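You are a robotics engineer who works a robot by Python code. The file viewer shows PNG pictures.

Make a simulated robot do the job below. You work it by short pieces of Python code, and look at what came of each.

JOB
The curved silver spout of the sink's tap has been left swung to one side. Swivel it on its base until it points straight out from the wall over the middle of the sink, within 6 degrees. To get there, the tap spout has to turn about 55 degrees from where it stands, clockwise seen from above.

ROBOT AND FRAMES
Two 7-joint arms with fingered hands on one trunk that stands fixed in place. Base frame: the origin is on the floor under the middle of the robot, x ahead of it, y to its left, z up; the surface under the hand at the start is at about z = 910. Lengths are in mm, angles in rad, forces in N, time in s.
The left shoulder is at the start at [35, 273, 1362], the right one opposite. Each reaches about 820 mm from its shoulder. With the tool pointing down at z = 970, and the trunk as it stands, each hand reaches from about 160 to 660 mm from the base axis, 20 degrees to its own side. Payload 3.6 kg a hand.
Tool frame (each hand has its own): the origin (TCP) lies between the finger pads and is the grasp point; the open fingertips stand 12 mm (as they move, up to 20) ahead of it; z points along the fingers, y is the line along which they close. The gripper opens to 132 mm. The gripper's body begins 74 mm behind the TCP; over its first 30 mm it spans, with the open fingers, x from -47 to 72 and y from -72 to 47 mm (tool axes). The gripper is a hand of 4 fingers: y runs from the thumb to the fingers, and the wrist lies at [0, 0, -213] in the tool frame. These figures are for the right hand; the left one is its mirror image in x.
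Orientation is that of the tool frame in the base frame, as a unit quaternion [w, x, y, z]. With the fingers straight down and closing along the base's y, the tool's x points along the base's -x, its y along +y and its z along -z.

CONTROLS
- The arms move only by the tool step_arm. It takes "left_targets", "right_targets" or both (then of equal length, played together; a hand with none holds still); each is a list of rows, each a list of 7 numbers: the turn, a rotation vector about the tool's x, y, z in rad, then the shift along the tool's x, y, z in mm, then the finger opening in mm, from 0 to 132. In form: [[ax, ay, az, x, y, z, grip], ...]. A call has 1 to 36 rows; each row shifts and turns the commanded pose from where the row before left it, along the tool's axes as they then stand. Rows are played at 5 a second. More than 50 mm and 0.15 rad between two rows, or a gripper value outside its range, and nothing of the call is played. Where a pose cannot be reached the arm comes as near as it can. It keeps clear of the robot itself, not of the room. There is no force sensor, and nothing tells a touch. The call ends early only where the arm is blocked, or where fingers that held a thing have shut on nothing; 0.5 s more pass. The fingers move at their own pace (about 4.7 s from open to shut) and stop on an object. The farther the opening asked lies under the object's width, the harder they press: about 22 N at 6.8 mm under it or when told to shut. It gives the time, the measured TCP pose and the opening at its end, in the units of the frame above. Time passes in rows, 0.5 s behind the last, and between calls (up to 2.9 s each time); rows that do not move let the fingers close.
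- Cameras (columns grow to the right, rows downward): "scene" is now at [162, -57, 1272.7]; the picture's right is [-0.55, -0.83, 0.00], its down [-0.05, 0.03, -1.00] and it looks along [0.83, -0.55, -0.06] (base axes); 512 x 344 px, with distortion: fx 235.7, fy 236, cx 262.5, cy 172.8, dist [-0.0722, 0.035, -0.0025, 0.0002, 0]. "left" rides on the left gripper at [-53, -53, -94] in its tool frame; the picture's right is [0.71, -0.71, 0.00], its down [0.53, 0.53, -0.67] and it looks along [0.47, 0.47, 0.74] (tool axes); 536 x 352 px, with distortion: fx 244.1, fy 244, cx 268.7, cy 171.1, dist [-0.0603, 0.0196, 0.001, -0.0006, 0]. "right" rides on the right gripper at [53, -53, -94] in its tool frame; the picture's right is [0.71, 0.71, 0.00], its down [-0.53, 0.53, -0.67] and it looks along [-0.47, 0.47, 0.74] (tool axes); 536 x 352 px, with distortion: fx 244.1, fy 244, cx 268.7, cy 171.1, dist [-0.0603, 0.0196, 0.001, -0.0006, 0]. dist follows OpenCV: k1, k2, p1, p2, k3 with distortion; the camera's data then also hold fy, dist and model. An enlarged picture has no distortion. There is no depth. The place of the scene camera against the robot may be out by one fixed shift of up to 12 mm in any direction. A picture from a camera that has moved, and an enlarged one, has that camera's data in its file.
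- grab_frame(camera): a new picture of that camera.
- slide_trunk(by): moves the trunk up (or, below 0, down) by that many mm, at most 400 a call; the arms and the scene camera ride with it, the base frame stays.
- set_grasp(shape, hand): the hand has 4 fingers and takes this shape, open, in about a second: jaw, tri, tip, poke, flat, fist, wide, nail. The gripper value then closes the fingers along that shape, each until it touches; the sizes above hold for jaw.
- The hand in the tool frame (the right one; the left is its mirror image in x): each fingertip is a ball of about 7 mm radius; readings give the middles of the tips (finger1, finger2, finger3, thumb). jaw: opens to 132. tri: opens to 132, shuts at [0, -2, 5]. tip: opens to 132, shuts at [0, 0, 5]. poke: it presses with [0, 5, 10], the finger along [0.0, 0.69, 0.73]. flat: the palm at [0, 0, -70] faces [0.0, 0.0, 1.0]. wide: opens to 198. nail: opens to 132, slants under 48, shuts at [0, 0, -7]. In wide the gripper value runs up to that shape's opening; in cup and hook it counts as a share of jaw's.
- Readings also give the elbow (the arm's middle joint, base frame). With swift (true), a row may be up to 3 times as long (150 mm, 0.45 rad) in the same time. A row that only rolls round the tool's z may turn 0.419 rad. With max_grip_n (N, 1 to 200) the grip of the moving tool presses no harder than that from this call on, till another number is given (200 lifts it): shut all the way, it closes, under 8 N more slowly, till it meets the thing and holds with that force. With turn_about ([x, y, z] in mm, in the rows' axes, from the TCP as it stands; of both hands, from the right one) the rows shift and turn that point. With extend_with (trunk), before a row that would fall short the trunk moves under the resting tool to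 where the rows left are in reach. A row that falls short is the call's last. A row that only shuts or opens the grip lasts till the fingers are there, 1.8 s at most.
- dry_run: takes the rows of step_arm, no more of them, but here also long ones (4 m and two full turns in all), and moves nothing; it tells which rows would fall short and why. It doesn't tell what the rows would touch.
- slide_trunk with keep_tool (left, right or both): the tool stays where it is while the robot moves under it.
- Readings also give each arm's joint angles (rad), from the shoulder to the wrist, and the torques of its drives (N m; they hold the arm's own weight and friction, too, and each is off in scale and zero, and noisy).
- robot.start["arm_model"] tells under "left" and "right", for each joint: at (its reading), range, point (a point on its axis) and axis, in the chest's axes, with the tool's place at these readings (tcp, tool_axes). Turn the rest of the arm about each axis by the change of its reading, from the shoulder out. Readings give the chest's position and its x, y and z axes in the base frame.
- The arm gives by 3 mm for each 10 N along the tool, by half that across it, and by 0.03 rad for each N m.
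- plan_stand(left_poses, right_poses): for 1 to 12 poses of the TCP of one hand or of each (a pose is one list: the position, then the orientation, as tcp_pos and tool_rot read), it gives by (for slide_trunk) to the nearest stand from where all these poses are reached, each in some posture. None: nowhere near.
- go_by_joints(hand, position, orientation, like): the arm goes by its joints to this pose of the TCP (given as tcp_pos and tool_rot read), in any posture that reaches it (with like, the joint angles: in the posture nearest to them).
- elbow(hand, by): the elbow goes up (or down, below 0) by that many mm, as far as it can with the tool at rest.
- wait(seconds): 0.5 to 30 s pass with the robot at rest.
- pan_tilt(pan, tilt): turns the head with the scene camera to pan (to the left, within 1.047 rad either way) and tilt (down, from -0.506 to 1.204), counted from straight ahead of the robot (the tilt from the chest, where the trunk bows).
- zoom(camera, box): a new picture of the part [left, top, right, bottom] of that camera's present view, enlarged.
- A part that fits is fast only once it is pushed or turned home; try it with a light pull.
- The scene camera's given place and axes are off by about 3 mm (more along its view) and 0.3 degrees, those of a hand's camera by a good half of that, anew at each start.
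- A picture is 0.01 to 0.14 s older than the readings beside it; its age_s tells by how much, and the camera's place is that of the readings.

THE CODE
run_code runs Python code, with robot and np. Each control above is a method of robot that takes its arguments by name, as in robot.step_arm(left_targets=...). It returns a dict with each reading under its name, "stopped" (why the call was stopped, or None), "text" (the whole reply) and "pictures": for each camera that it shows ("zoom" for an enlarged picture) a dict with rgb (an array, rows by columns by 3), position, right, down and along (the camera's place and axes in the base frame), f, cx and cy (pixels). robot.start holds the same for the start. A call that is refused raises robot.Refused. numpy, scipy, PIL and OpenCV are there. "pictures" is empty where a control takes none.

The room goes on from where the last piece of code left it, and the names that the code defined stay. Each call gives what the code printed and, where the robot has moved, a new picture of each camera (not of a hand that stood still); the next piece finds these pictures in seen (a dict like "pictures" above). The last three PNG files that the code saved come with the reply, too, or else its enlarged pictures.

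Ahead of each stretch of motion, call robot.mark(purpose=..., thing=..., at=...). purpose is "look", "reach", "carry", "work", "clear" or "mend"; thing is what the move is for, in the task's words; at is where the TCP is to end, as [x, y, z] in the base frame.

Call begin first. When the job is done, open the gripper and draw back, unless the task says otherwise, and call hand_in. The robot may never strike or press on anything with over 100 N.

Request:
begin()

```text
The code runs in /workdir/runs/start0.
clock: 0.0
left_tcp_pos: [417.0, -45.0, 1244.8]
left_tool_rot: [0.0, -0.001, 1.0, 0.0]
left_grip_width: 131.7
left_shape: jaw
left_fingertips: [[-72.3, -0.6, 5.0], [-0.1, 73.2, 4.9], [73.1, 0.2, 5.0], [0.3, -72.9, 5.0]]
left_joint angles: [2.325, 0.309, -1.993, 1.351, -0.599, 1.164, -0.494]
left_joint torques: [10.14, 5.0, 3.96, -3.23, 0.15, -0.03, 0.0]
left_elbow: [269.4, 191.4, 1550.6]
right_tcp_pos: [276.2, -314.1, 1280.2]
right_tool_rot: [0.001, 0.001, 1.0, 0.001]
right_grip_width: 131.8
right_shape: jaw
right_fingertips: [[71.5, 0.0, 5.3], [-0.2, 72.4, 5.0], [-71.4, -0.6, 5.0], [-0.5, -73.6, 5.2]]
right_joint angles: [-0.117, 2.323, 0.482, 2.269, -0.801, 1.309, 2.367]
right_joint torques: [5.28, 6.77, 2.7, -4.2, -0.07, 0.0, -0.02]
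right_elbow: [59.7, -501.8, 1552.8]
trunk travel left (down, up): [-606.0, 70.0]
chest position: [2.0, -0.7, 1328.6]
chest axes: [[1.0, 0.0, -0.0019], [0.0, 1.0, 0.0001], [0.0019, -0.0001, 1.0]]
head pan, tilt: [-0.585, 0.054]
at 0 s; pictures: scene, right, left
```

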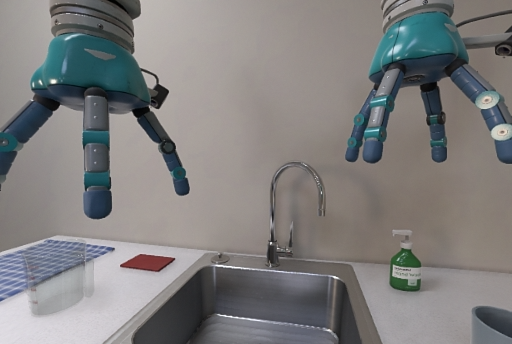

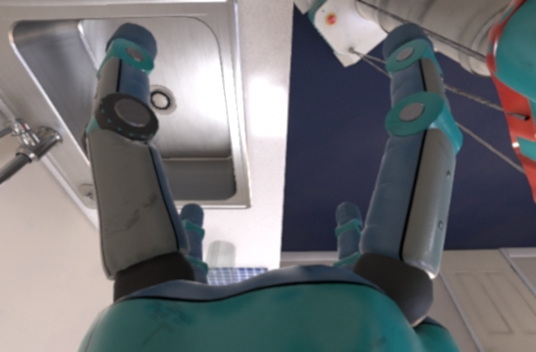

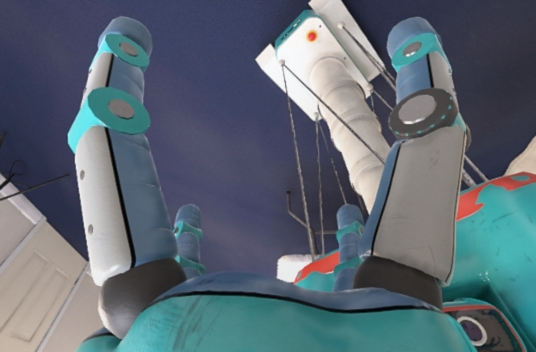

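```python
import numpy as np, cv2
from PIL import Image
print(robot.start.keys())
for k,p in robot.start['pictures'].items():
    print(k,{a:(np.round(b,4).tolist() if not isinstance(b,str) else b) for a,b in p.items() if a!='rgb'})
print(robot.start['arm_model'])
z1=robot.zoom(camera='scene',box=[230,140,370,280])
z2=robot.zoom(camera='right',box=[0,60,180,240])
z3=robot.zoom(camera='scene',box=[90,220,430,344])
for z in (z1,z2,z3):
    print({a:(np.round(b,4).tolist() if not isinstance(b,str) else b) for a,b in z['pictures']['zoom'].items() if a!='rgb'}, z['pictures']['zoom']['rgb'].shape)
```

```text
dict_keys(['stopped', 'text', 'clock', 'left_tcp_pos', 'left_tool_rot', 'left_grip_width', 'left_shape', 'left_fingertips', 'left_joint angles', 'left_joint torques', 'left_elbow', 'right_tcp_pos', 'right_tool_rot', 'right_grip_width', 'right_shape', 'right_fingertips', 'right_joint angles', 'right_joint torques', 'right_elbow', 'trunk travel left (down, up)', 'chest position', 'chest axes', 'head pan, tilt', 'pictures', 'arm_model'])
scene {'position': [162.0, -57.0, 1272.7], 'right': [-0.5519, -0.8339, 0.0003], 'down': [-0.0464, 0.0303, -0.9985], 'along': [0.8326, -0.5511, -0.0555], 'f': 235.7, 'cx': 262.5, 'cy': 172.8, 'fy': 236.0, 'dist': [-0.0722, 0.035, -0.0025, 0.0002, 0.0], 'model': 'radial', 'age_s': 0.015}
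right {'position': [223.9, -369.1, 1373.9], 'right': [-0.7049, 0.7093, 0.0], 'down': [0.5267, 0.5234, 0.6698], 'along': [0.475, 0.4722, -0.7426], 'f': 244.1, 'cx': 268.7, 'cy': 171.1, 'fy': 244.0, 'dist': [-0.0603, 0.0196, 0.001, -0.0006, 0.0], 'model': 'radial', 'age_s': 0.018}
left {'position': [469.4, -98.1, 1339.0], 'right': [-0.7062, -0.7081, 0.0003], 'down': [-0.5266, 0.5254, 0.6683], 'along': [-0.4734, 0.4717, -0.7439], 'f': 244.1, 'cx': 268.7, 'cy': 171.1, 'fy': 244.0, 'dist': [-0.0603, 0.0196, 0.001, -0.0006, 0.0], 'model': 'radial', 'age_s': 0.04}
{'left': {'at': [2.32478, 0.30805, -1.99247, 1.35141, -0.599, 1.16396, -0.49428], 'range': [[-1.15192, 2.96706], [-0.40143, 2.56563], [-2.56563, 2.56563], [0.03491, 2.51327], [-2.86234, 2.86234], [-2.00713, 2.00713], [-3.00197, 3.00197]], 'point': [[19.1, 214.7, 1.5], [33.8, 272.7, 33.8], [102.0, 254.5, 95.3], [269.4, 189.1, 222.7], [328.7, 114.0, 208.7], [414.4, -44.3, 131.6], [414.5, -44.3, 76.6]], 'axis': [[0.0002, -0.9554, -0.2955], [-0.685, -0.2154, 0.696], [-0.7285, 0.1945, -0.6568], [0.6225, 0.5882, -0.5163], [-0.4376, 0.8085, 0.3935], [0.8799, 0.4751, 0.0025], [-0.0033, 0.0009, 1.0]], 'slides': [False, False, False, False, False, False, False], 'tcp': [415.1, -44.5, -81.3], 'tool_axes': [[-1.0, -0.0008, -0.0033], [-0.0008, 1.0, -0.0009], [0.0033, -0.0009, -1.0]]}, 'right': {'at': [-0.11659, 2.32234, 0.48206, 2.26963, -0.8018, 1.30952, 2.36649], 'range': [[-1.15192, 2.96706], [-0.40143, 2.56563], [-2.56563, 2.56563], [0.03491, 2.51327], [-2.86234, 2.86234], [-2.00713, 2.00713], [-3.00197, 3.00197]], 'point': [[19.1, -214.5, 1.5], [16.8, -282.5, 1.6], [21.5, -351.0, 65.3], [59.6, -502.4, 220.7], [140.6, -449.9, 216.9], [273.5, -315.0, 166.9], [273.7, -314.9, 111.9]], 'axis': [[-0.0002, -0.9553, 0.2956], [-0.9933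, 0.0344, 0.1104], [0.0503, -0.7315, 0.68], [-0.3681, 0.6193, 0.6935], [0.6785, 0.6889, -0.2551], [-0.7128, 0.7013, -0.0019], [0.0038, 0.0011, -1.0]], 'slides': [False, False, False, False, False, False, False], 'tcp': [274.3, -314.7, -46.0], 'tool_axes': [[-1.0, 0.0021, -0.0038], [0.0021, 1.0, 0.0011], [0.0038, 0.0011, -1.0]]}}
{'position': [162.0, -57.0, 1272.7], 'right': [-0.5519, -0.8339, 0.0003], 'down': [-0.0464, 0.0303, -0.9985], 'along': [0.8326, -0.5511, -0.0555], 'f': 567.9, 'cx': 162.6, 'cy': 79.7, 'age_s': 0.015} (346, 512, 3)
{'position': [223.9, -369.1, 1373.9], 'right': [-0.7049, 0.7093, 0.0], 'down': [0.5267, 0.5234, 0.6698], 'along': [0.475, 0.4722, -0.7426], 'f': 454.3, 'cx': 540.8, 'cy': 217.4, 'age_s': 0.018} (351, 536, 3)
{'position': [162.0, -57.0, 1272.7], 'right': [-0.5519, -0.8339, 0.0003], 'down': [-0.0464, 0.0303, -0.9985], 'along': [0.8326, -0.5511, -0.0555], 'f': 340.4, 'cx': 259.7, 'cy': 80.1, 'age_s': 0.015} (346, 512, 3)
at 0 s; pictures: 002_zoom.png, 003_zoom.png, 004_zoom.png
```

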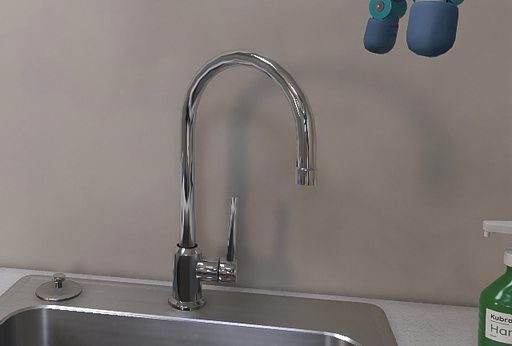

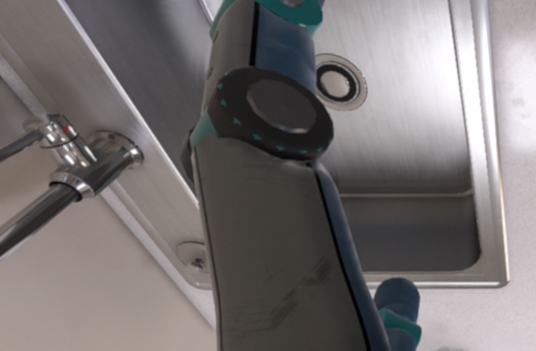

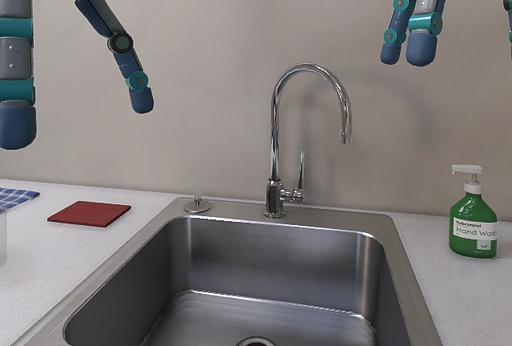

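```python
Z={}
def zm(name,cam,box,scale=2):
    z=robot.zoom(camera=cam,box=box)['pictures']['zoom']
    Z[name]=z
    im=Image.fromarray(z['rgb']).resize((z['rgb'].shape[1]*scale,z['rgb'].shape[0]*scale),Image.LANCZOS)
    im.save(name+'.png')
    print(name,z['f'],z['cx'],z['cy'],z['rgb'].shape)
    return z
zm('s_top','scene',[250,152,354,222])
zm('s_base','scene',[235,212,325,272])
zm('r_base','right',[0,105,110,177])
```

```text
s_top 1145.0 61.0 102.2 (346, 512, 3)
s_base 1318.4 156.0 -219.9 (346, 512, 3)
r_base 1099.3 1266.3 318.9 (351, 536, 3)
at 0 s; pictures: s_top.png, s_base.png, r_base.png
```

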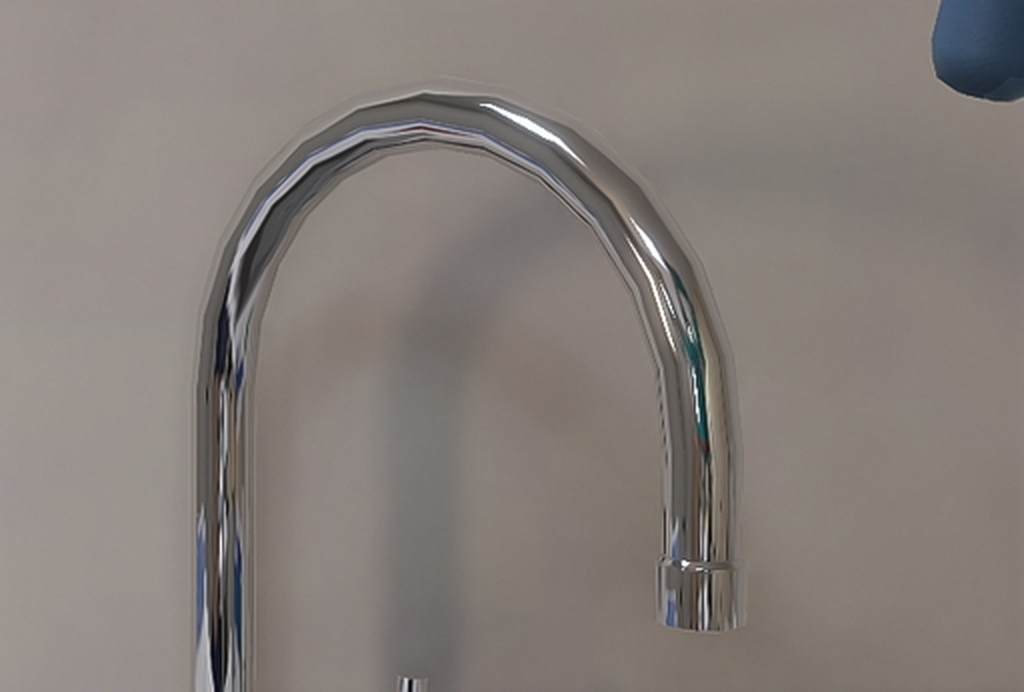

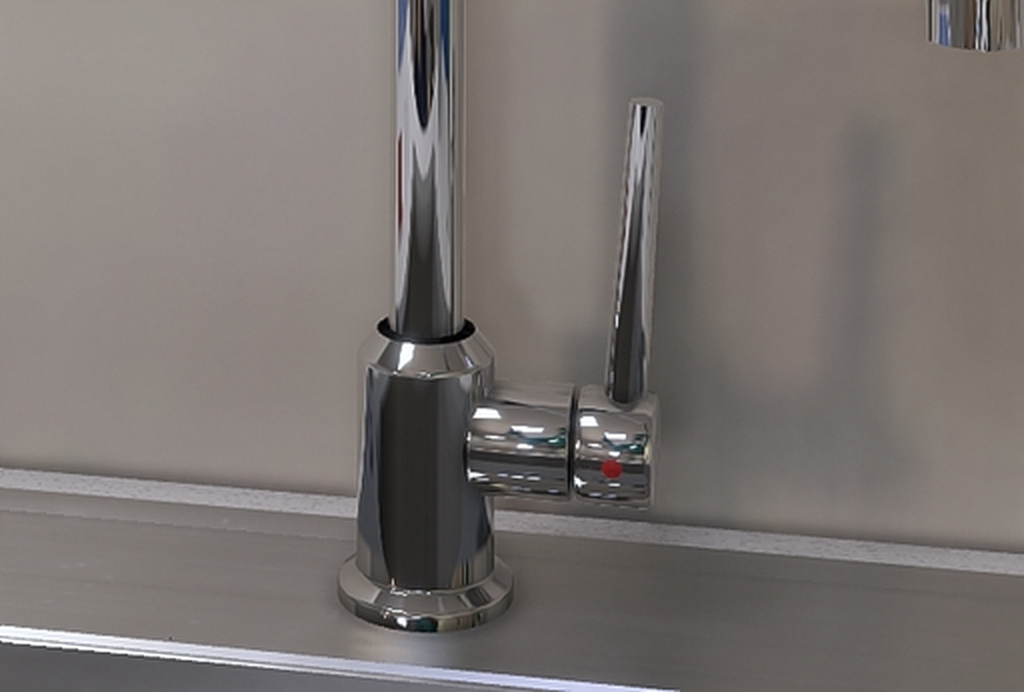

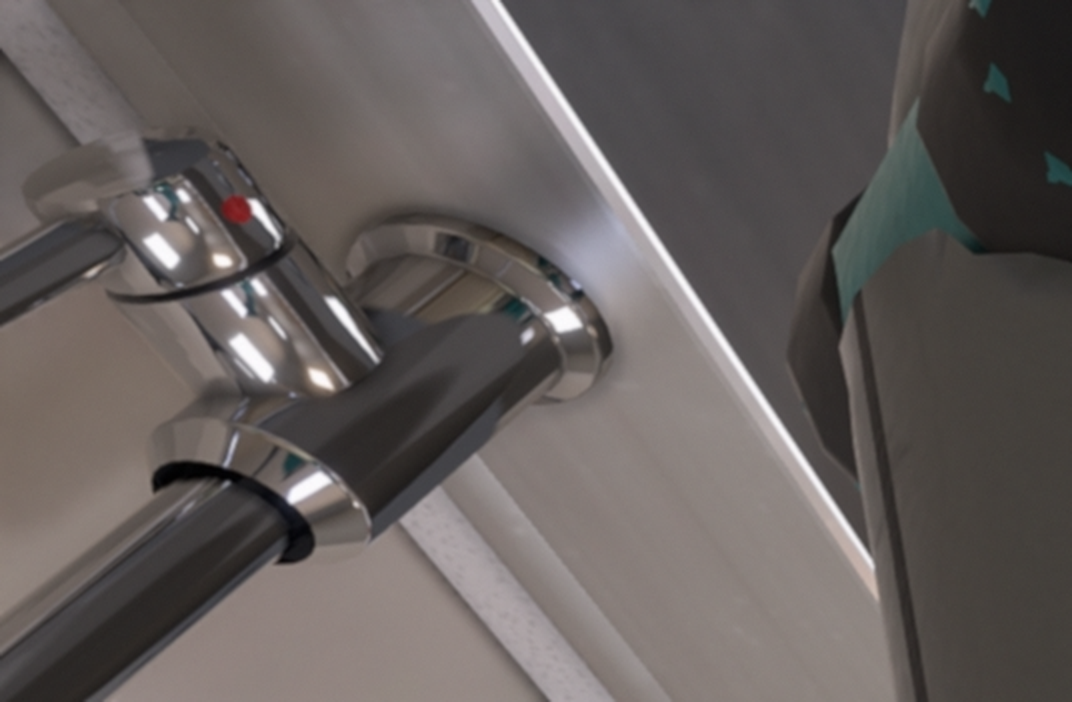

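```python
def ray(p,u,v):
    if 'dist' in p and p.get('dist') is not None:
        K=np.array([[p['f'],0,p['cx']],[0,p['fy'],p['cy']],[0,0,1.]])
        xy=cv2.undistortPoints(np.array([[[u,v]]],float),K,np.array(p['dist'],float)).ravel()
    else:
        xy=[(u-p['cx'])/p['f'],(v-p['cy'])/p['f']]
    d=np.array(p['right'])*xy[0]+np.array(p['down'])*xy[1]+np.array(p['along'])
    return np.array(p['position'],float),d/np.linalg.norm(d)
def r2(name,u,v,s=2): return ray(Z[name],(u+.5)/s-.5,(v+.5)/s-.5)
def tri(*rs):
    A=np.zeros((3,3));b=np.zeros(3)
    for o,d in rs:
        M=np.eye(3)-np.outer(d,d);A+=M;b+=M@o
    x=np.linalg.solve(A,b)
    return x,[float(np.linalg.norm(np.cross(x-o,d))) for o,d in rs]
def onz(r,z):
    o,d=r;return o+d*(z-o[2])/d[2]
def proj(p,X):
    X=np.atleast_2d(np.array(X,float))-np.array(p['position'])
    c=np.stack([X@np.array(p['right']),X@np.array(p['down']),X@np.array(p['along'])],1)
    if p.get('dist') is not None:
        K=np.array([[p['f'],0,p['cx']],[0,p['fy'],p['cy']],[0,0,1.]])
        return cv2.projectPoints(c,np.zeros(3),np.zeros(3),K,np.array(p['dist'],float))[0].reshape(-1,2)
    return np.stack([c[:,0]/c[:,2]*p['f']+p['cx'],c[:,1]/c[:,2]*p['f']+p['cy']],1)
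np.set_printoptions(precision=3,suppress=True)
print(tri(r2('s_base',611,469),r2('r_base',236,209)))
print(tri(r2('s_base',427,328),r2('r_base',233,512)))
print(tri(r2('s_base',426,592),r2('r_base',480,306)))
zm('s_sink','scene',[90,220,430,344])
zm('r_sink','right',[0,0,330,230])
zm('s_wide','scene',[0,0,512,344])
```

```text
(array([ 737.932, -541.479,  968.256]), [0.5788853587631482, 0.5788853587631838])
(array([ 788.539, -512.537, 1000.408]), [0.3862285626410236, 0.3862285626410418])
(array([ 791.94 , -514.632,  918.112]), [0.7169523398347718, 0.7169523398347565])
s_sink 340.4 259.7 80.1 (346, 512, 3)
r_sink 355.7 423.3 261.5 (351, 536, 3)
s_wide 227.4 262.3 172.5 (346, 512, 3)
at 0 s; pictures: s_sink.png, r_sink.png, s_wide.png
```

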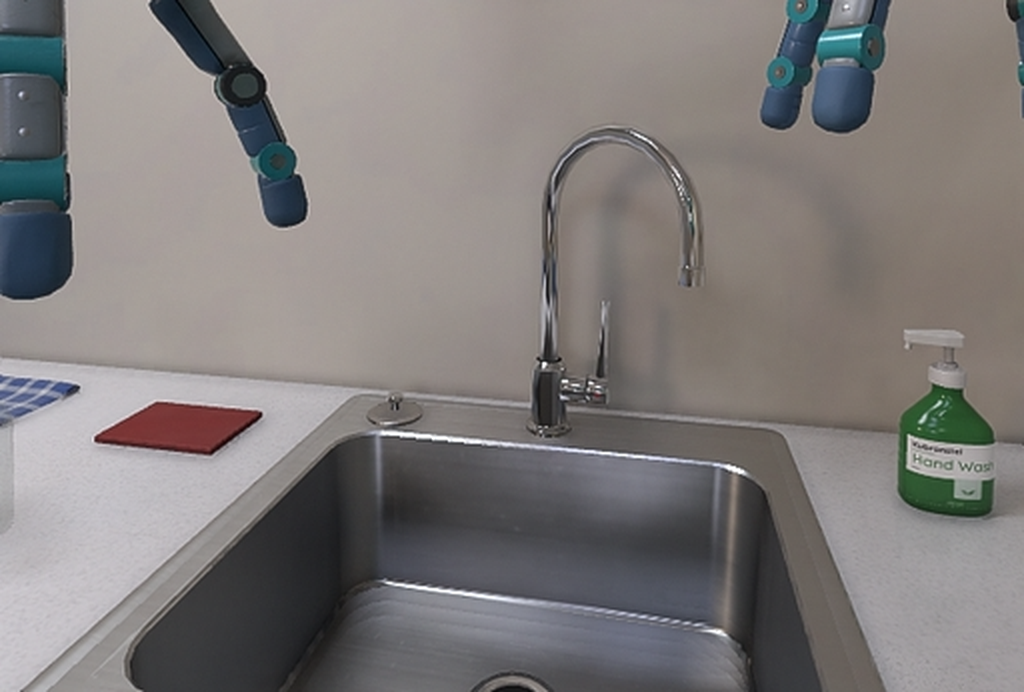

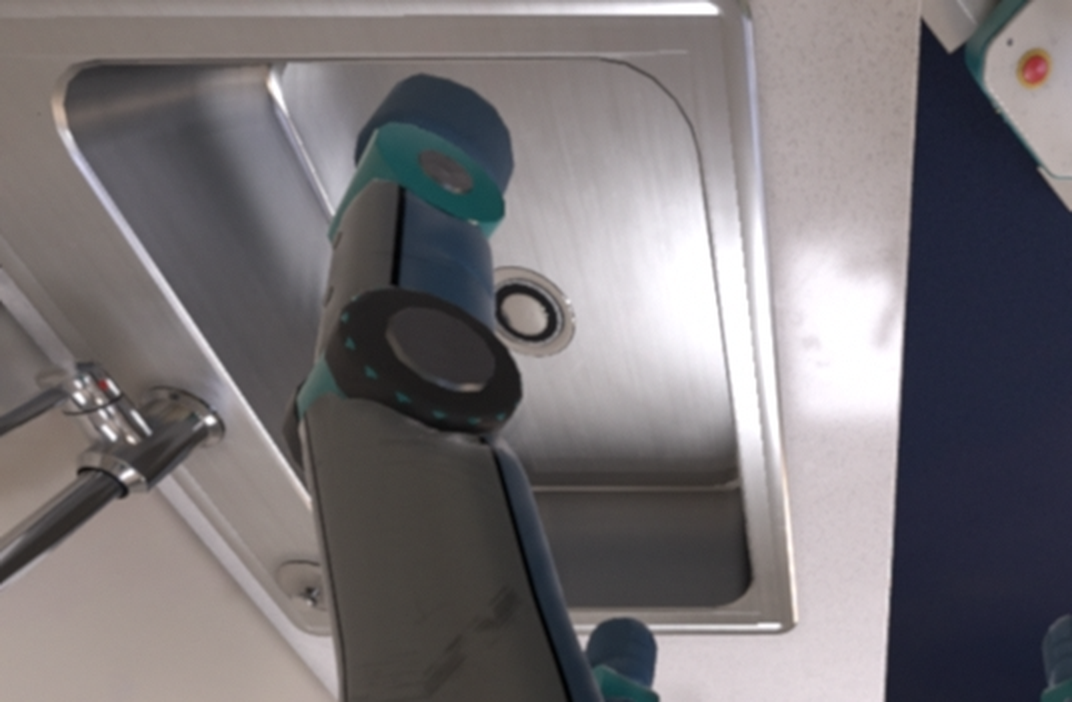

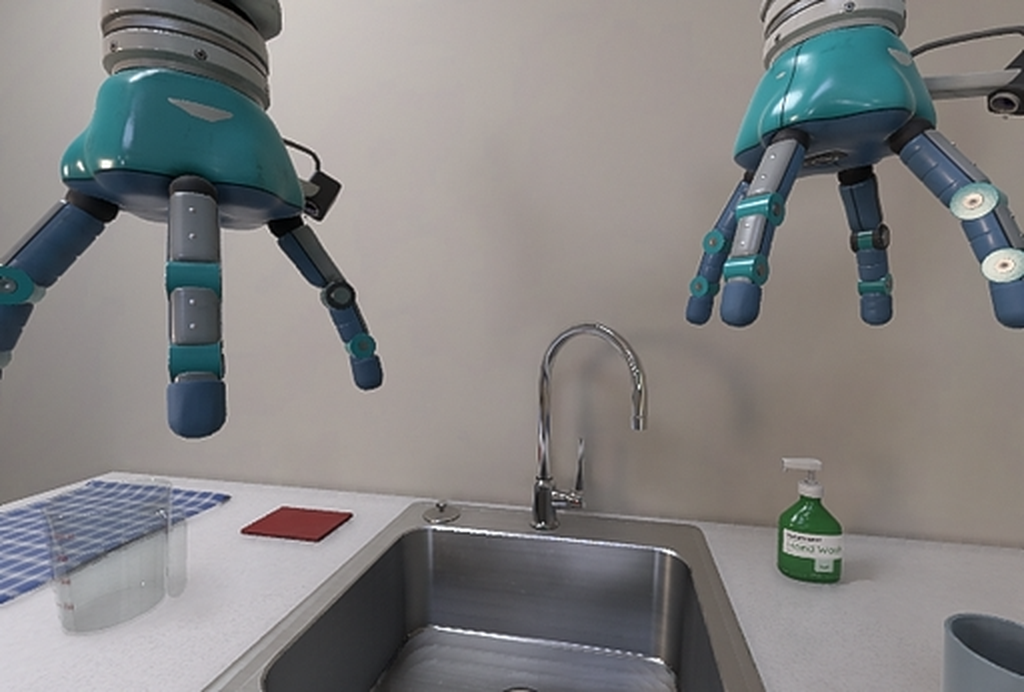

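```python
def line(name,a,b,z=912):
    A=onz(r2(name,*a),z);B=onz(r2(name,*b),z);d=B-A
    print(name,A,B,'ang',np.degrees(np.arctan2(d[1],d[0])))
    return A,B
line('r_sink',(921,0),(885,700),910)  # counter front
line('r_sink',(700,160),(749,570))  # basin front
line('r_sink',(75,160),(305,500))  # basin back
line('r_sink',(100,62),(600,57))  # basin right side
line('r_sink',(0,22),(715,9))
line('s_sink',(0,358),(1024,447),910)  # wall
line('s_sink',(390,434),(720,465))  # basin back
line('s_sink',(335,447),(135,645)) 
line('s_sink',(766,492),(835,690))
line('s_sink',(348,400),(22,690))
line('s_sink',(785,436),(885,690))
print(tri(r2('s_sink',512,690),r2('r_sink',526,311)))
print('plug',tri(r2('s_sink',395,397),r2('r_sink',306,604)))
for uv in [(225,600),(225,400),(440,110),(702,620),(702,565),(704,480),(700,400)]:
    o,d=r2('s_top',*uv);print(uv,d,np.degrees(np.arctan2(d[1],d[0])), d[2]/np.hypot(*d[:2]))
```

```text
r_sink [ 229.228 -308.751  910.   ] [681.121 145.843 910.   ] ang 45.170747428053794
r_sink [ 373.616 -344.364  912.   ] [624.866 -99.026 912.   ] ang 44.3179226049598
r_sink [ 637.294 -609.689  912.   ] [ 824.735 -420.797  912.   ] ang 45.22089207267267
r_sink [ 566.698 -609.341  912.   ] [ 370.253 -414.98   912.   ] ang 135.30559499485182
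r_sink [ 582.486 -650.995  912.   ] [ 308.589 -383.422  912.   ] ang 135.6691417612851
s_sink [1465.886   42.317  910.   ] [ 470.697 -939.223  910.   ] ang -135.3956199996698
s_sink [ 888.529 -357.184  912.   ] [ 629.053 -619.677  912.   ] ang -134.66887241918784
s_sink [ 892.509 -293.588  912.   ] [685.466 -84.354 912.   ] ang 134.69848573935357
s_sink [ 568.826 -615.28   912.   ] [ 396.674 -453.195  912.   ] ang 136.7253467949844
s_sink [1009.875 -349.69   912.   ] [682.295 -21.31  912.   ] ang 134.93010191967943
s_sink [ 632.505 -735.395  912.   ] [ 379.1   -479.768  912.   ] ang 134.7499611988952
(array([ 637.763, -369.486,  771.201]), [6.532427650485009, 6.532427650484991])
plug (array([ 914.246, -374.459,  943.522]), [0.42596388330062884, 0.4259638833007295])
(225, 600) [ 0.787 -0.574 -0.224] -36.09562917648079 -0.2300792400449989
(225, 400) [ 0.8   -0.583 -0.14 ] -36.081280544301556 -0.14129629371322694
(440, 110) [ 0.75  -0.661 -0.014] -41.38734054374376 -0.013935626776562347
(702, 620) [ 0.654 -0.722 -0.226] -47.86424988152292 -0.23170841812501572
(702, 565) [ 0.657 -0.726 -0.204] -47.845283924288516 -0.20794239422581007
(704, 480) [ 0.661 -0.731 -0.169] -47.863423803312934 -0.17129417197374258
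(700, 400) [ 0.666 -0.733 -0.136] -47.74137554186396 -0.1370312720812581
at 0 s; pictures: none, as the robot has not moved
```

```python
from scipy.spatial.transform import Rotation as Rot, Slerp
from scipy.optimize import least_squares
AX=np.array([789.0,-513.5])
def arch(az,R,zc,ztip,ax=AX,n=60):
    u=np.array([np.cos(np.radians(az)),np.sin(np.radians(az)),0]);o=np.array([*ax,0.]);k=np.array([0,0,1.])
    P=[o+k*z for z in np.linspace(1000,zc,20)]
    P+=[o+u*(R/2-R/2*np.cos(t))+k*(zc+R/2*np.sin(t)) for t in np.linspace(0,np.pi,n)]
    P+=[o+u*R+k*z for z in np.linspace(zc,ztip,10)]
    return np.array(P)
def overlay(p,P,name,s=2):
    im=cv2.resize(p['rgb'],None,fx=s,fy=s,interpolation=cv2.INTER_CUBIC).copy()
    for u,v in proj(p,P):
        cv2.circle(im,(int(round((u+.5)*s-.5)),int(round((v+.5)*s-.5))),2,(255,0,0),-1)
    Image.fromarray(im).save(name)
overlay(Z['s_top'],arch(190,187.7,1169,1120),'ov.png')
def Rq(q): return Rot.from_quat([q[1],q[2],q[3],q[0]])
def qR(R): q=R.as_quat(); return [q[3],q[0],q[1],q[2]]
def gpose(az,phi=35,R=187.7,zc=1169,back=0,ax=AX):
    a=np.radians(az);f=np.radians(phi)
    u=np.array([np.cos(a),np.sin(a),0]);k=np.array([0,0,1.])
    p=np.array([*ax,0.])+u*(R/2+R/2*np.cos(f))+k*(zc+R/2*np.sin(f))
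    z=-(u*np.cos(f)+k*np.sin(f)); y=np.cross(k,-u); x=np.cross(y,z)
    return p-back*z,Rot.from_matrix(np.stack([x,y,z],1))
def rows_from(p0,R0,poses,grips):
    rows=[]
    for (p,R),g in zip(poses,grips):
        rows.append([*(R0.inv()*R).as_rotvec(),*R0.inv().apply(p-p0),float(g)]);p0,R0=p,R
    return [[float(v) for v in r] for r in rows]
p0=np.array(robot.start['right_tcp_pos']);R0=Rq(robot.start['right_tool_rot'])
for phi in (20,35,45):
    poses=[gpose(190,phi,back=80),gpose(190,phi)]+[gpose(a,phi) for a in np.linspace(185,135,11)]+[gpose(135,phi,back=100)]
    r=robot.dry_run(right_targets=rows_from(p0,R0,poses,[80]*len(poses)))
    print(phi,r['text'])
print('soap',onz(r2('s_wide',810,572),910),'mug',onz(r2('s_wide',1000,640),1010))
```

```text
20 every row is in reach
right fingertips at the last pose, as now bent (base frame): [[579.0, -305.0, 1167.0], [648.0, -271.0, 1234.0], [614.0, -339.0, 1302.0], [545.0, -374.0, 1234.0]]
35 right hand would fall short: row 8, 9, 10, 11, 12, 13, 14 (row 8: joint 1, 2 at its end (1 is at the shoulder); short by 5.0 mm and 0.035 rad; another posture of the arm reaches the last pose; with extend_with the robot looks for a place from which the rows are in reach)
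right fingertips at the last pose, as now bent (base frame): [[583.0, -309.0, 1220.0], [663.0, -287.0, 1279.0], [642.0, -367.0, 1338.0], [561.0, -390.0, 1279.0]]
45 right hand would fall short: row 2, 3, 7, 8, 9, 10, 11, 12, 13, 14 (row 2: joint 1, 2 at its end (1 is at the shoulder); short by 15.0 mm and 0.0 rad; another posture of the arm reaches the last pose; with extend_with the robot looks for a place from which the rows are in reach)
right fingertips at the last pose, as now bent (base frame): [[591.0, -317.0, 1253.0], [678.0, -302.0, 1304.0], [663.0, -389.0, 1355.0], [575.0, -404.0, 1304.0]]
soap [ 466.401 -751.693  910.   ] mug [ 246.701 -581.924 1010.   ]
at 0 s; pictures: scene, ov.png
```

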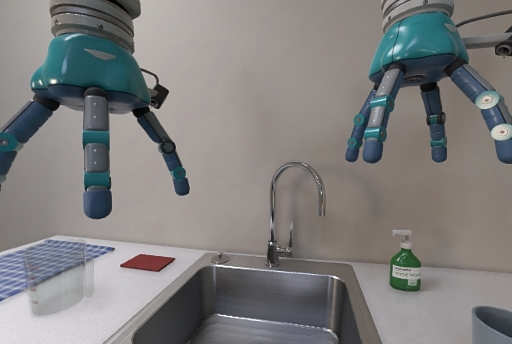

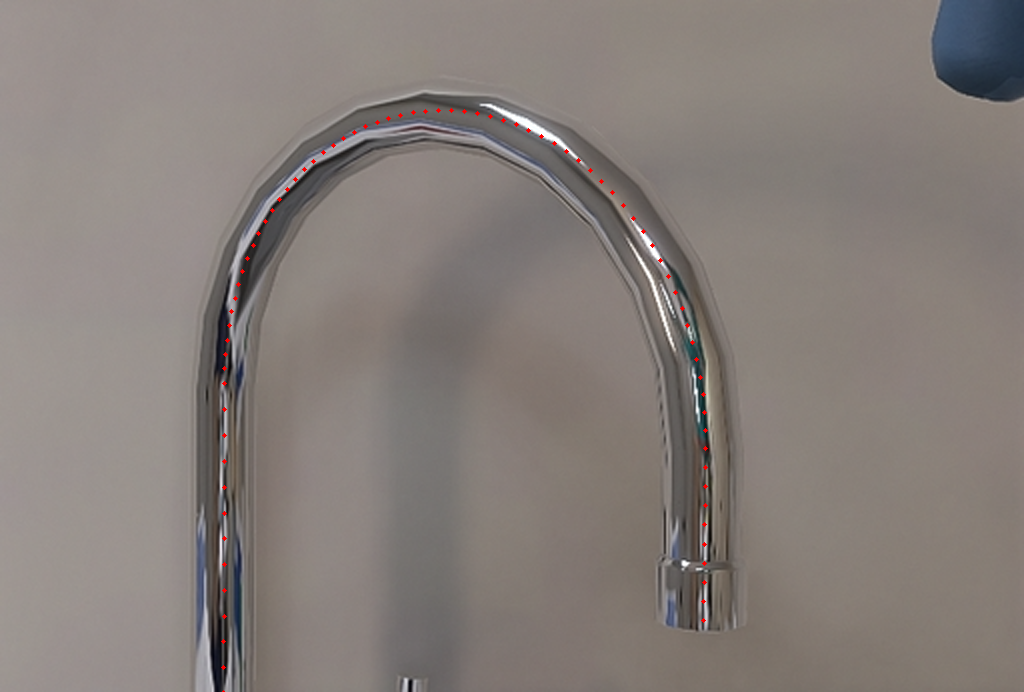

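```python
def ease(n):
    t=np.arange(1,n+1)/n
    return 0.35*t+0.65*(3*t**2-2*t**3)
def seg(pa,Ra,pb,Rb,n,ctrl=None):
    sl=Slerp([0,1],Rot.concatenate([Ra,Rb]));out=[]
    c=(pa+pb)/2 if ctrl is None else np.array(ctrl,float)
    for s in ease(n):
        s=min(s,1.0)
        out.append(((1-s)**2*pa+2*s*(1-s)*c+s*s*pb,sl(s)))
    return out
for phi in (5,10,15,20,25):
    pp,Rp=gpose(190,phi,back=70)
    ctrl=gpose(190,phi,back=200)[0]; ctrl=(ctrl+ (p0+pp)/2)/2
    poses=seg(p0,R0,pp,Rp,14,ctrl)+[gpose(190,phi,back=35),gpose(190,phi)]+[gpose(a,phi) for a in np.linspace(185,130,12)]+[gpose(135,phi,back=50),gpose(135,phi,back=100)]
    rows=rows_from(p0,R0,poses,[80]*len(poses))
    r=robot.dry_run(right_targets=rows)
    A=np.array(rows)
    print(phi,r['text'],np.linalg.norm(A[:14,:3],axis=1).max(),np.linalg.norm(A[:14,3:6],axis=1).max(), poses[-1][0])
```

```text
5 right hand would fall short: row 21, 22, 23, 24, 25, 26, 27, 28, 29, 30 (row 21: the arm would meet the robot's body; short by 3.0 mm and 0.017 rad; another posture of the arm reaches the last pose; with extend_with the robot looks for a place from which the rows are in reach)
right fingertips at the last pose, as now bent (base frame): [[584.0, -311.0, 1116.0], [639.0, -264.0, 1187.0], [593.0, -320.0, 1259.0], [537.0, -367.0, 1187.0]] 0.1402979485499711 36.549656045539855 [ 586.087 -310.587 1185.895]
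10 right hand would fall short: row 21, 22, 23, 24, 25, 26, 27, 28, 29, 30 (row 21: joint 5 at its end (1 is at the shoulder); short by 15.0 mm and 0.07 rad; another posture of the arm reaches the last pose; with extend_with the robot looks for a place from which the rows are in reach)
right fingertips at the last pose, as now bent (base frame): [[581.0, -308.0, 1132.0], [641.0, -266.0, 1203.0], [599.0, -326.0, 1274.0], [538.0, -369.0, 1203.0]] 0.13215342195388724 36.2389894800233 [ 587.648 -312.148 1202.662]
15 every row is in reach
right fingertips at the last pose, as now bent (base frame): [[580.0, -306.0, 1150.0], [644.0, -268.0, 1219.0], [606.0, -332.0, 1289.0], [541.0, -371.0, 1219.0]] 0.12401683893627721 36.100512506203934 [ 590.236 -314.736 1219.172]
20 every row is in reach
right fingertips at the last pose, as now bent (base frame): [[579.0, -305.0, 1166.0], [648.0, -271.0, 1234.0], [614.0, -339.0, 1302.0], [545.0, -374.0, 1234.0]] 0.11588991711195318 36.13725956961786 [ 593.832 -318.332 1235.301]
25 right hand would fall short: row 26, 27, 28, 29, 30 (row 26: joint 5, 7 at its end (1 is at the shoulder); short by 8.0 mm and 0.052 rad; another posture of the arm reaches the last pose; with extend_with the robot looks for a place from which the rows are in reach)
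right fingertips at the last pose, as now bent (base frame): [[579.0, -305.0, 1185.0], [651.0, -276.0, 1250.0], [622.0, -348.0, 1315.0], [549.0, -378.0, 1250.0]] 0.10777488552798102 36.348421340708406 [ 598.408 -322.908 1250.925]
at 0 s; pictures: scene
```

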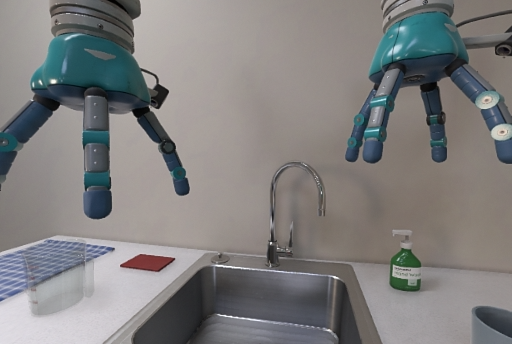

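```python
M=robot.start['arm_model']['right']
q_at=np.array(M['at']);RNG=np.array(M['range']);PT=np.array(M['point']);AXS=np.array(M['axis']);AXS/=np.linalg.norm(AXS,axis=1)[:,None]
CP=np.array(robot.start['chest position']);CA=np.array(robot.start['chest axes']).T
def rodr(a,t):
    K=np.array([[0,-a[2],a[1]],[a[2],0,-a[0]],[-a[1],a[0],0]]);return np.eye(3)+np.sin(t)*K+(1-np.cos(t))*K@K
def fk(q):
    R=np.eye(3);t=np.zeros(3);pts=[];axs=[]
    for i in range(7):
        pts.append(CA@(R@PT[i]+t)+CP);axs.append(CA@R@AXS[i])
        Ri=rodr(AXS[i],q[i]-q_at[i]);ti=PT[i]-Ri@PT[i]
        t=R@ti+t;R=R@Ri
    return CA@(R@np.array(M['tcp'])+t)+CP,CA@R@np.array(M['tool_axes']).T,np.array(pts),np.array(axs)
print(fk(q_at)[:3])
def ik(p,R,q,iters=60,w=0.0):
    q=q.copy()
    for _ in range(iters):
        x,Rm,pts,axs=fk(q)
        e=np.r_[(p-x)/300,(R*Rot.from_matrix(Rm).inv()).as_rotvec()]
        J=np.vstack([np.cross(axs,x-pts).T/300,axs.T])
        Jp=J.T@np.linalg.inv(J@J.T+1e-4*np.eye(6))
        dq=Jp@e
        if w:
            mid=RNG.mean(1);half=(RNG[:,1]-RNG[:,0])/2
            dq+=-w*(np.eye(7)-Jp@J)@(((q-mid)/half)**3)
        q+=dq*min(1,0.3/max(1e-9,np.abs(dq).max()))
    return q,np.linalg.norm(e)
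phi=18
pp,Rp=gpose(190,phi,back=70)
poses=seg(p0,R0,pp,Rp,14)+[gpose(190,phi,back=35),gpose(190,phi)]+[gpose(a,phi) for a in np.linspace(185,135,11)]+[gpose(135,phi,back=50),gpose(135,phi,back=100)]
for w in (0,0.02):
    q=q_at.copy();print('w',w)
    for i,(p,R) in enumerate(poses):
        q,e=ik(p,R,q,30,w)
        print(i+1,q.round(2),round(e,3),fk(q)[2][3].round(0),'margin',np.minimum(q-RNG[:,0],RNG[:,1]-q).min().round(2))
```

```text
(array([ 276.213, -315.395, 1282.047]), array([[-1.   ,  0.002,  0.002],
       [ 0.002,  1.   ,  0.001],
       [-0.002,  0.001, -1.   ]]), array([[  21.103, -215.2  , 1330.042],
       [  18.803, -283.2  , 1330.14 ],
       [  23.624, -351.707, 1393.824],
       [  62.019, -503.122, 1549.137],
       [ 143.012, -450.622, 1545.188],
       [ 275.817, -315.717, 1494.949],
       [ 275.913, -315.611, 1439.948]]))
w 0
1 [-0.11  2.29  0.46  2.27 -0.86  1.29  2.36] 0.0 [  60. -510. 1542.] margin 0.24
2 [-0.09  2.24  0.43  2.28 -0.94  1.27  2.36] 0.0 [  57. -522. 1530.] margin 0.24
3 [-0.06  2.16  0.38  2.28 -1.06  1.25  2.35] 0.0 [  53. -537. 1510.] margin 0.24
4 [-0.02  2.05  0.33  2.27 -1.2   1.25  2.33] 0.0 [  50. -556. 1482.] margin 0.24
5 [ 0.02  1.9   0.3   2.26 -1.36  1.27  2.3 ] 0.0 [  49. -576. 1439.] margin 0.25
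6 [ 0.02  1.72  0.32  2.23 -1.54  1.31  2.24] 0.0 [  50. -590. 1386.] margin 0.28
7 [-0.03  1.59  0.35  2.19 -1.67  1.26  2.15] 0.0 [  46. -595. 1346.] margin 0.32
8 [-0.06  1.5   0.36  2.13 -1.77  1.17  2.04] 0.0 [  41. -596. 1316.] margin 0.38
9 [-0.07  1.41  0.34  2.06 -1.84  1.06  1.93] 0.0 [  38. -593. 1289.] margin 0.45
10 [-0.06  1.34  0.31  1.98 -1.87  0.94  1.81] 0.0 [  39. -589. 1266.] margin 0.53
11 [-0.03  1.28  0.28  1.89 -1.87  0.83  1.68] 0.0 [  44. -584. 1247.] margin 0.62
12 [ 0.01  1.22  0.25  1.8  -1.83  0.74  1.55] 0.0 [  51. -579. 1231.] margin 0.71
13 [ 0.04  1.18  0.23  1.72 -1.78  0.67  1.42] 0.0 [  59. -574. 1219.] margin 0.79
14 [ 0.07  1.15  0.22  1.66 -1.73  0.64  1.31] 0.0 [  65. -570. 1211.] margin 0.85
15 [ 0.2   1.12  0.11  1.56 -1.76  0.62  1.29] 0.0 [  96. -562. 1206.] margin 0.95
16 [ 0.33  1.07  0.02  1.45 -1.77  0.61  1.24] 0.0 [ 128. -550. 1201.] margin 1.07
17 [ 0.31  1.07 -0.02  1.57 -2.08  0.59  1.6 ] 0.0 [ 123. -550. 1198.] margin 0.78
18 [ 0.31  1.    0.    1.67 -2.38  0.68  1.85] 0.0 [ 127. -539. 1180.] margin 0.48
19 [ 0.33  0.9   0.01  1.74 -2.61  0.81  2.  ] 0.0 [ 138. -522. 1160.] margin 0.25
20 [ 0.36  0.82  0.    1.8  -2.8   0.93  2.1 ] 0.0 [ 152. -502. 1144.] margin 0.06
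21 [ 0.41  0.73 -0.03  1.82 -2.97  1.04  2.18] 0.0 [ 168. -481. 1132.] margin -0.11
22 [ 0.46  0.66 -0.06  1.82 -3.13  1.14  2.24] 0.0 [ 185. -459. 1124.] margin -0.27
23 [ 0.51  0.58 -0.11  1.8  -3.27  1.22  2.3 ] 0.0 [ 203. -436. 1120.] margin -0.41
24 [ 0.57  0.51 -0.15  1.75 -3.4   1.3   2.36] 0.0 [ 221. -413. 1120.] margin -0.54
25 [ 0.63  0.45 -0.18  1.67 -3.52  1.37  2.42] 0.0 [ 239. -391. 1124.] margin -0.66
26 [ 0.7   0.39 -0.22  1.57 -3.62  1.42  2.48] 0.0 [ 257. -368. 1132.] margin -0.76
27 [ 0.78  0.34 -0.24  1.45 -3.71  1.46  2.55] 0.0 [ 275. -346. 1144.] margin -0.85
28 [ 0.75  0.3  -0.28  1.61 -3.75  1.61  2.51] 0.0 [ 268. -335. 1133.] margin -0.89
29 [ 0.74  0.26 -0.33  1.75 -3.81  1.75  2.46] 0.0 [ 265. -322. 1127.] margin -0.95
w 0.02
1 [-0.09  2.31  0.43  2.28 -0.85  1.27  2.35] 0.0 [  59. -507. 1546.] margin 0.24
2 [-0.05  2.27  0.37  2.28 -0.92  1.24  2.33] 0.0 [  54. -516. 1537.] margin 0.23
3 [ 0.01  2.21  0.29  2.28 -1.03  1.21  2.32] 0.0 [  49. -529. 1522.] margin 0.23
4 [ 0.08  2.11  0.19  2.28 -1.16  1.19  2.3 ] 0.0 [  45. -547. 1497.] margin 0.23
5 [ 0.18  1.86  0.16  2.27 -1.38  1.31  2.31] 0.0 [  53. -579. 1429.] margin 0.24
6 [ 0.09  1.67  0.28  2.24 -1.56  1.37  2.24] 0.0 [  56. -592. 1370.] margin 0.27
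7 [-0.03  1.59  0.35  2.19 -1.67  1.27  2.15] 0.0 [  46. -595. 1345.] margin 0.32
8 [-0.08  1.52  0.36  2.13 -1.76  1.15  2.05] 0.0 [  39. -596. 1322.] margin 0.38
9 [-0.1   1.45  0.34  2.06 -1.82  1.01  1.94] 0.0 [  35. -595. 1301.] margin 0.45
10 [-0.08  1.39  0.3   1.98 -1.85  0.88  1.83] 0.0 [  36. -592. 1281.] margin 0.54
11 [-0.05  1.34  0.25  1.89 -1.85  0.77  1.71] 0.0 [  40. -589. 1263.] margin 0.63
12 [-0.02  1.29  0.21  1.8  -1.8   0.66  1.58] 0.0 [  46. -585. 1250.] margin 0.72
13 [ 0.02  1.27  0.17  1.72 -1.73  0.58  1.45] 0.0 [  53. -582. 1242.] margin 0.79
14 [ 0.04  1.25  0.14  1.66 -1.65  0.52  1.34] 0.0 [  58. -580. 1238.] margin 0.85
15 [ 0.2   1.23 -0.02  1.56 -1.66  0.5   1.32] 0.0 [  90. -575. 1236.] margin 0.95
16 [ 0.34  1.19 -0.14  1.45 -1.66  0.48  1.28] 0.0 [ 122. -565. 1231.] margin 1.07
17 [ 0.32  1.18 -0.15  1.57 -2.07  0.49  1.71] 0.0 [ 118. -564. 1226.] margin 0.79
18 [ 0.31  1.03 -0.03  1.67 -2.38  0.66  1.89] 0.0 [ 126. -544. 1188.] margin 0.48
19 [ 0.33  0.87  0.04  1.74 -2.61  0.82  1.95] 0.0 [ 140. -516. 1154.] margin 0.25
20 [ 0.37  0.73  0.07  1.8  -2.81  0.95  2.  ] 0.0 [ 156. -485. 1129.] margin 0.06
21 [ 0.41  0.62  0.07  1.82 -2.99  1.06  2.04] 0.0 [ 173. -455. 1113.] margin -0.13
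22 [ 0.45  0.54  0.04  1.82 -3.16  1.14  2.11] 0.0 [ 189. -431. 1106.] margin -0.3
23 [ 0.51  0.5  -0.03  1.8  -3.3   1.21  2.21] 0.0 [ 204. -415. 1108.] margin -0.44
24 [ 0.57  0.5  -0.13  1.75 -3.41  1.3   2.35] 0.0 [ 221. -410. 1118.] margin -0.55
25 [ 0.65  0.54 -0.28  1.67 -3.46  1.4   2.51] 0.0 [ 241. -411. 1138.] margin -0.59
26 [ 0.77  0.58 -0.44  1.58 -3.44  1.5   2.69] 0.0 [ 264. -412. 1166.] margin -0.58
27 [ 0.9   0.61 -0.62  1.46 -3.38  1.59  2.85] 0.0 [ 288. -406. 1198.] margin -0.52
28 [ 0.94  0.66 -0.74  1.63 -3.31  1.78  2.92] 0.0 [ 292. -415. 1214.] margin -0.44
29 [ 1.01  0.68 -0.84  1.76 -3.25  1.96  2.98] 0.0 [ 300. -413. 1230.] margin -0.38
at 0 s; pictures: none, as the robot has not moved
```

```python
from scipy.optimize import minimize
def gp(az,phi,pitch=None,yaw=0,roll=0,back=0,R=187.7,zc=1169,ax=None,deep=0):
    ax=AX if ax is None else ax
    pitch=phi if pitch is None else pitch
    p,_=gpose(az,phi,R,zc,0,ax)
    _,Rr=gpose(az,pitch,R,zc,0,ax)
    # yaw about the tube (tool x points down: left turn = negative about x)
    Rr=Rr*Rot.from_rotvec([-np.radians(yaw),0,0])*Rot.from_rotvec([0,0,np.radians(roll)])
    return p+Rr.apply([0,0,deep-back]),Rr
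def best(p,R,q0):
    def con(v):
        x,Rm,_,_=fk(v[:7]);return np.r_[(p-x)/300,(R*Rot.from_matrix(Rm).inv()).as_rotvec()]
    r=minimize(lambda v:-v[7],np.r_[q0,0],method='SLSQP',constraints=[{'type':'eq','fun':con},{'type':'ineq','fun':lambda v:np.r_[v[:7]-RNG[:,0]-v[7],RNG[:,1]-v[:7]-v[7]]}],options={'maxiter':60})
    return r.x[:7],r.x[7],np.linalg.norm(con(r.x))
qs=np.array([0.33,1.07,0.02,1.45,-1.77,0.61,1.24]);qe=np.array([1.0,1.2,-0.8,1.46,-2.8,1.6,2.8])
for phi in (10,18,28):
  for yaw in (0,10,20):
    for roll in (0,-45):
        a=best(*gp(190,phi,yaw=yaw,roll=roll),qs);b=best(*gp(135,phi,yaw=yaw,roll=roll),qe)
        print(phi,yaw,roll,'start',round(a[1],2),round(a[2],3),'end',round(b[1],2),b[0].round(2),round(b[2],3),fk(b[0])[2][3].round(0))
```

```text
10 0 0 start 1.08 0.0 end -0.3 [ 1.13  0.8  -1.21  1.46 -3.16  1.63  3.3 ] 0.0 [ 304. -432. 1270.]
10 0 -45 start 1.08 0.0 end 0.1 [ 1.52  0.81 -1.84  1.46 -2.76  1.56  2.9 ] 0.0 [ 326. -407. 1365.]
10 10 0 start 1.23 0.0 end -0.32 [ 1.09  0.91 -1.21  1.59 -3.18  1.47  3.32] 0.0 [ 284. -464. 1275.]
10 10 -45 start 1.23 0.0 end 0.01 [ 1.57  0.91 -1.94  1.59 -2.85  1.41  2.99] 0.0 [ 313. -429. 1384.]
10 20 0 start 1.0 0.001 end -0.36 [ 1.05  1.02 -1.22  1.68 -3.22  1.28  3.36] 0.0 [ 263. -491. 1282.]
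10 20 -45 start 1.01 0.002 end -0.12 [ 1.63  0.98 -2.08  1.68 -2.98  1.26  3.12] 0.0 [ 301. -444. 1404.]
18 0 0 start 1.07 0.0 end -0.17 [ 1.13  0.81 -1.08  1.47 -3.04  1.62  3.18] 0.0 [ 303. -436. 1275.]
18 0 -45 start 1.07 0.0 end 0.22 [ 1.54  0.87 -1.75  1.47 -2.64  1.49  2.78] 0.0 [ 319. -420. 1378.]
18 10 0 start 1.24 0.0 end -0.18 [ 1.07  0.92 -1.05  1.6  -3.04  1.45  3.18] 0.0 [ 282. -467. 1275.]
18 10 -45 start 1.24 0.0 end 0.14 [ 1.57  0.97 -1.83  1.6  -2.72  1.33  2.86] 0.0 [ 303. -444. 1394.]
18 20 0 start 1.01 0.001 end -0.19 [ 1.    1.01 -1.01  1.69 -3.05  1.26  3.19] 0.0 [ 258. -494. 1275.]
18 20 -45 start 1.02 0.002 end 0.02 [ 1.63  1.06 -1.96  1.69 -2.84  1.14  2.98] 0.0 [ 287. -462. 1412.]
28 0 0 start 1.11 0.0 end -0.02 [ 1.15  0.81 -0.93  1.42 -2.88  1.62  3.02] 0.0 [ 306. -435. 1283.]
28 0 -45 start 1.11 0.0 end 0.4 [ 1.55  0.92 -1.63  1.43 -2.47  1.43  2.61] 0.0 [ 312. -430. 1388.]
28 10 0 start 1.2 0.0 end -0.0 [ 1.06  0.9  -0.86  1.55 -2.86  1.46  3.  ] 0.0 [ 284. -464. 1274.]
28 10 -45 start 1.2 0.0 end 0.34 [ 1.56  1.03 -1.68  1.56 -2.52  1.25  2.66] 0.0 [ 293. -458. 1399.]
28 20 0 start 0.95 0.001 end 0.03 [ 0.96  0.97 -0.79  1.64 -2.83  1.27  2.97] 0.0 [ 260. -489. 1267.]
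28 20 -45 start 0.97 0.001 end 0.26 [ 1.59  1.13 -1.77  1.65 -2.61  1.04  2.75] 0.0 [ 273. -479. 1412.]
at 0 s; pictures: none, as the robot has not moved
```

```python
def ik_fix(p,R,q0,j,val):
    def f(q):
        x,Rm,_,_=fk(q);return np.r_[(p-x)/300,(R*Rot.from_matrix(Rm).inv()).as_rotvec(),val(q)]
    r=least_squares(f,q0);return r.x,np.linalg.norm(r.fun)
marg=lambda q: np.minimum(q-RNG[:,0],RNG[:,1]-q).min()
for phi in (5,15):
    print('phi',phi)
    pp,Rp=gp(190,phi,back=70)
    q=np.array([0.07,1.15,0.22,1.66,-1.73+np.pi,-0.64,1.31-np.pi])
    for ez in range(1150,1480,30):
        q,e=ik_fix(pp,Rp,q,0,lambda q:(fk(q)[2][3][2]-ez)/300)
        print(' pre',ez,q.round(2),round(e,3),fk(q)[2][3].round(0),round(marg(q),2))
    pe,Re=gp(135,phi)
    q=np.array([0.78,0.34,-0.24,1.45,-0.57,-1.46,-0.59])
    for ez in range(1120,1450,40):
        q,e=ik_fix(pe,Re,q,0,lambda q:(fk(q)[2][3][2]-ez)/300)
        print(' end',ez,q.round(2),round(e,3),fk(q)[2][3].round(0),round(marg(q),2))
```

```text
phi 5
 pre 1150 [-0.    0.93  0.27  1.63  1.67 -0.44 -2.29] 0.0 [  48. -538. 1150.] 0.71
 pre 1180 [-0.04  1.06  0.16  1.62  1.86 -0.3  -2.37] 0.0 [  41. -558. 1180.] 0.64
 pre 1210 [-0.05  1.18  0.05  1.62  2.2  -0.19 -2.6 ] 0.0 [  39. -572. 1210.] 0.4
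 pre 1240 [-0.05  1.29 -0.07  1.62  2.99 -0.12 -3.29] 0.0 [  40. -583. 1240.] -0.29
 pre 1270 [-0.02  1.4  -0.21  1.62  3.92 -0.16 -4.12] 0.0 [  46. -590. 1270.] -1.12
 pre 1300 [ 0.05  1.51 -0.39  1.63  4.34 -0.26 -4.44] 0.0 [  55. -593. 1300.] -1.47
 pre 1330 [ 0.2   1.61 -0.65  1.64  4.54 -0.38 -4.55] 0.0 [  67. -594. 1330.] -1.68
 pre 1360 [ 0.53  1.69 -1.1   1.65  4.67 -0.51 -4.58] 0.0 [  85. -590. 1360.] -1.81
 pre 1390 [ 1.1   1.7  -1.8   1.66  4.76 -0.65 -4.58] 0.0 [ 107. -582. 1390.] -1.9
 pre 1420 [ 1.61  1.61 -2.46  1.64  4.86 -0.83 -4.56] 0.0 [ 139. -566. 1420.] -2.0
 pre 1450 [ 1.86  1.39 -2.94  1.62  5.04 -1.08 -4.48] 0.0 [ 192. -533. 1450.] -2.18
 end 1120 [ 0.69  0.33 -0.33  1.41 -0.82 -1.32 -0.39] 0.0 [ 253. -348. 1120.] 0.68
 end 1160 [ 0.79  0.53 -0.63  1.42 -0.58 -1.48 -0.2 ] 0.0 [ 270. -393. 1160.] 0.52
 end 1200 [ 0.9   0.66 -0.89  1.42 -0.39 -1.57 -0.03] 0.0 [ 284. -416. 1200.] 0.44
 end 1240 [ 1.04  0.74 -1.13  1.43 -0.21 -1.62  0.13] 0.0 [ 297. -426. 1240.] 0.39
 end 1280 [ 1.19  0.79 -1.38  1.43 -0.03 -1.64  0.29] 0.0 [ 310. -426. 1280.] 0.37
 end 1320 [ 1.35  0.8  -1.65  1.43  0.15 -1.63  0.46] 0.0 [ 321. -416. 1320.] 0.38
 end 1360 [ 1.53  0.76 -1.94  1.43  0.34 -1.59  0.63] 0.0 [ 332. -393. 1360.] 0.42
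 end 1400 [ 1.71  0.65 -2.27  1.42  0.57 -1.49  0.84] 0.0 [ 341. -352. 1400.] 0.29
 end 1440 [ 1.94  0.32 -2.83  1.42  0.98 -1.17  1.16] 0.014 [ 341. -247. 1437.] -0.26
phi 15
 pre 1150 [ 0.12  0.9   0.39  1.67  1.3  -0.8  -1.97] 0.0 [  80. -533. 1150.] 0.84
 pre 1180 [ 0.06  1.04  0.29  1.67  1.39 -0.65 -1.92] 0.0 [  65. -555. 1180.] 0.85
 pre 1210 [ 0.03  1.16  0.19  1.66  1.48 -0.52 -1.88] 0.0 [  55. -571. 1210.] 0.85
 pre 1240 [ 0.    1.27  0.1   1.66  1.57 -0.4  -1.87] 0.0 [  50. -582. 1240.] 0.85
 pre 1270 [-0.01  1.38 -0.    1.66  1.69 -0.28 -1.89] 0.0 [  49. -590. 1270.] 0.85
 pre 1300 [ 0.    1.49 -0.12  1.66  1.89 -0.17 -2.  ] 0.0 [  51. -594. 1300.] 0.85
 pre 1330 [ 0.06  1.59 -0.28  1.67  2.57 -0.07 -2.59] 0.0 [  56. -595. 1330.] 0.29
 pre 1360 [ 0.21  1.69 -0.53  1.68  4.09 -0.1  -4.02] 0.0 [  64. -593. 1360.] -1.23
 pre 1390 [ 0.62  1.78 -1.05  1.7   4.5  -0.22 -4.34] 0.0 [  77. -587. 1390.] -1.63
 pre 1420 [ 1.44  1.78 -1.99  1.7   4.62 -0.34 -4.41] 0.0 [  93. -578. 1420.] -1.76
 pre 1450 [ 1.96  1.68 -2.65  1.67  4.73 -0.49 -4.42] 0.0 [ 116. -564. 1450.] -1.87
 end 1120 [ 0.73  0.16 -0.05  1.45 -0.8  -1.31 -0.69] 0.0 [ 262. -302. 1120.] 0.56
 end 1160 [ 0.8   0.47 -0.44  1.45 -0.47 -1.51 -0.41] 0.0 [ 276. -378. 1160.] 0.5
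 end 1200 [ 0.9   0.63 -0.7   1.46 -0.26 -1.59 -0.22] 0.0 [ 287. -411. 1200.] 0.42
 end 1240 [ 1.02  0.74 -0.93  1.47 -0.08 -1.62 -0.05] 0.0 [ 296. -429. 1240.] 0.39
 end 1280 [ 1.16  0.82 -1.17  1.47  0.08 -1.62  0.11] 0.0 [ 304. -436. 1280.] 0.39
 end 1320 [ 1.31  0.86 -1.42  1.47  0.24 -1.59  0.26] 0.0 [ 312. -433. 1320.] 0.42
 end 1360 [ 1.48  0.86 -1.69  1.47  0.4  -1.54  0.42] 0.0 [ 319. -421. 1360.] 0.47
 end 1400 [ 1.65  0.82 -1.98  1.47  0.57 -1.46  0.58] 0.0 [ 326. -398. 1400.] 0.55
 end 1440 [ 1.84  0.7  -2.31  1.46  0.76 -1.31  0.76] 0.0 [ 331. -356. 1440.] 0.26
at 0 s; pictures: none, as the robot has not moved
```

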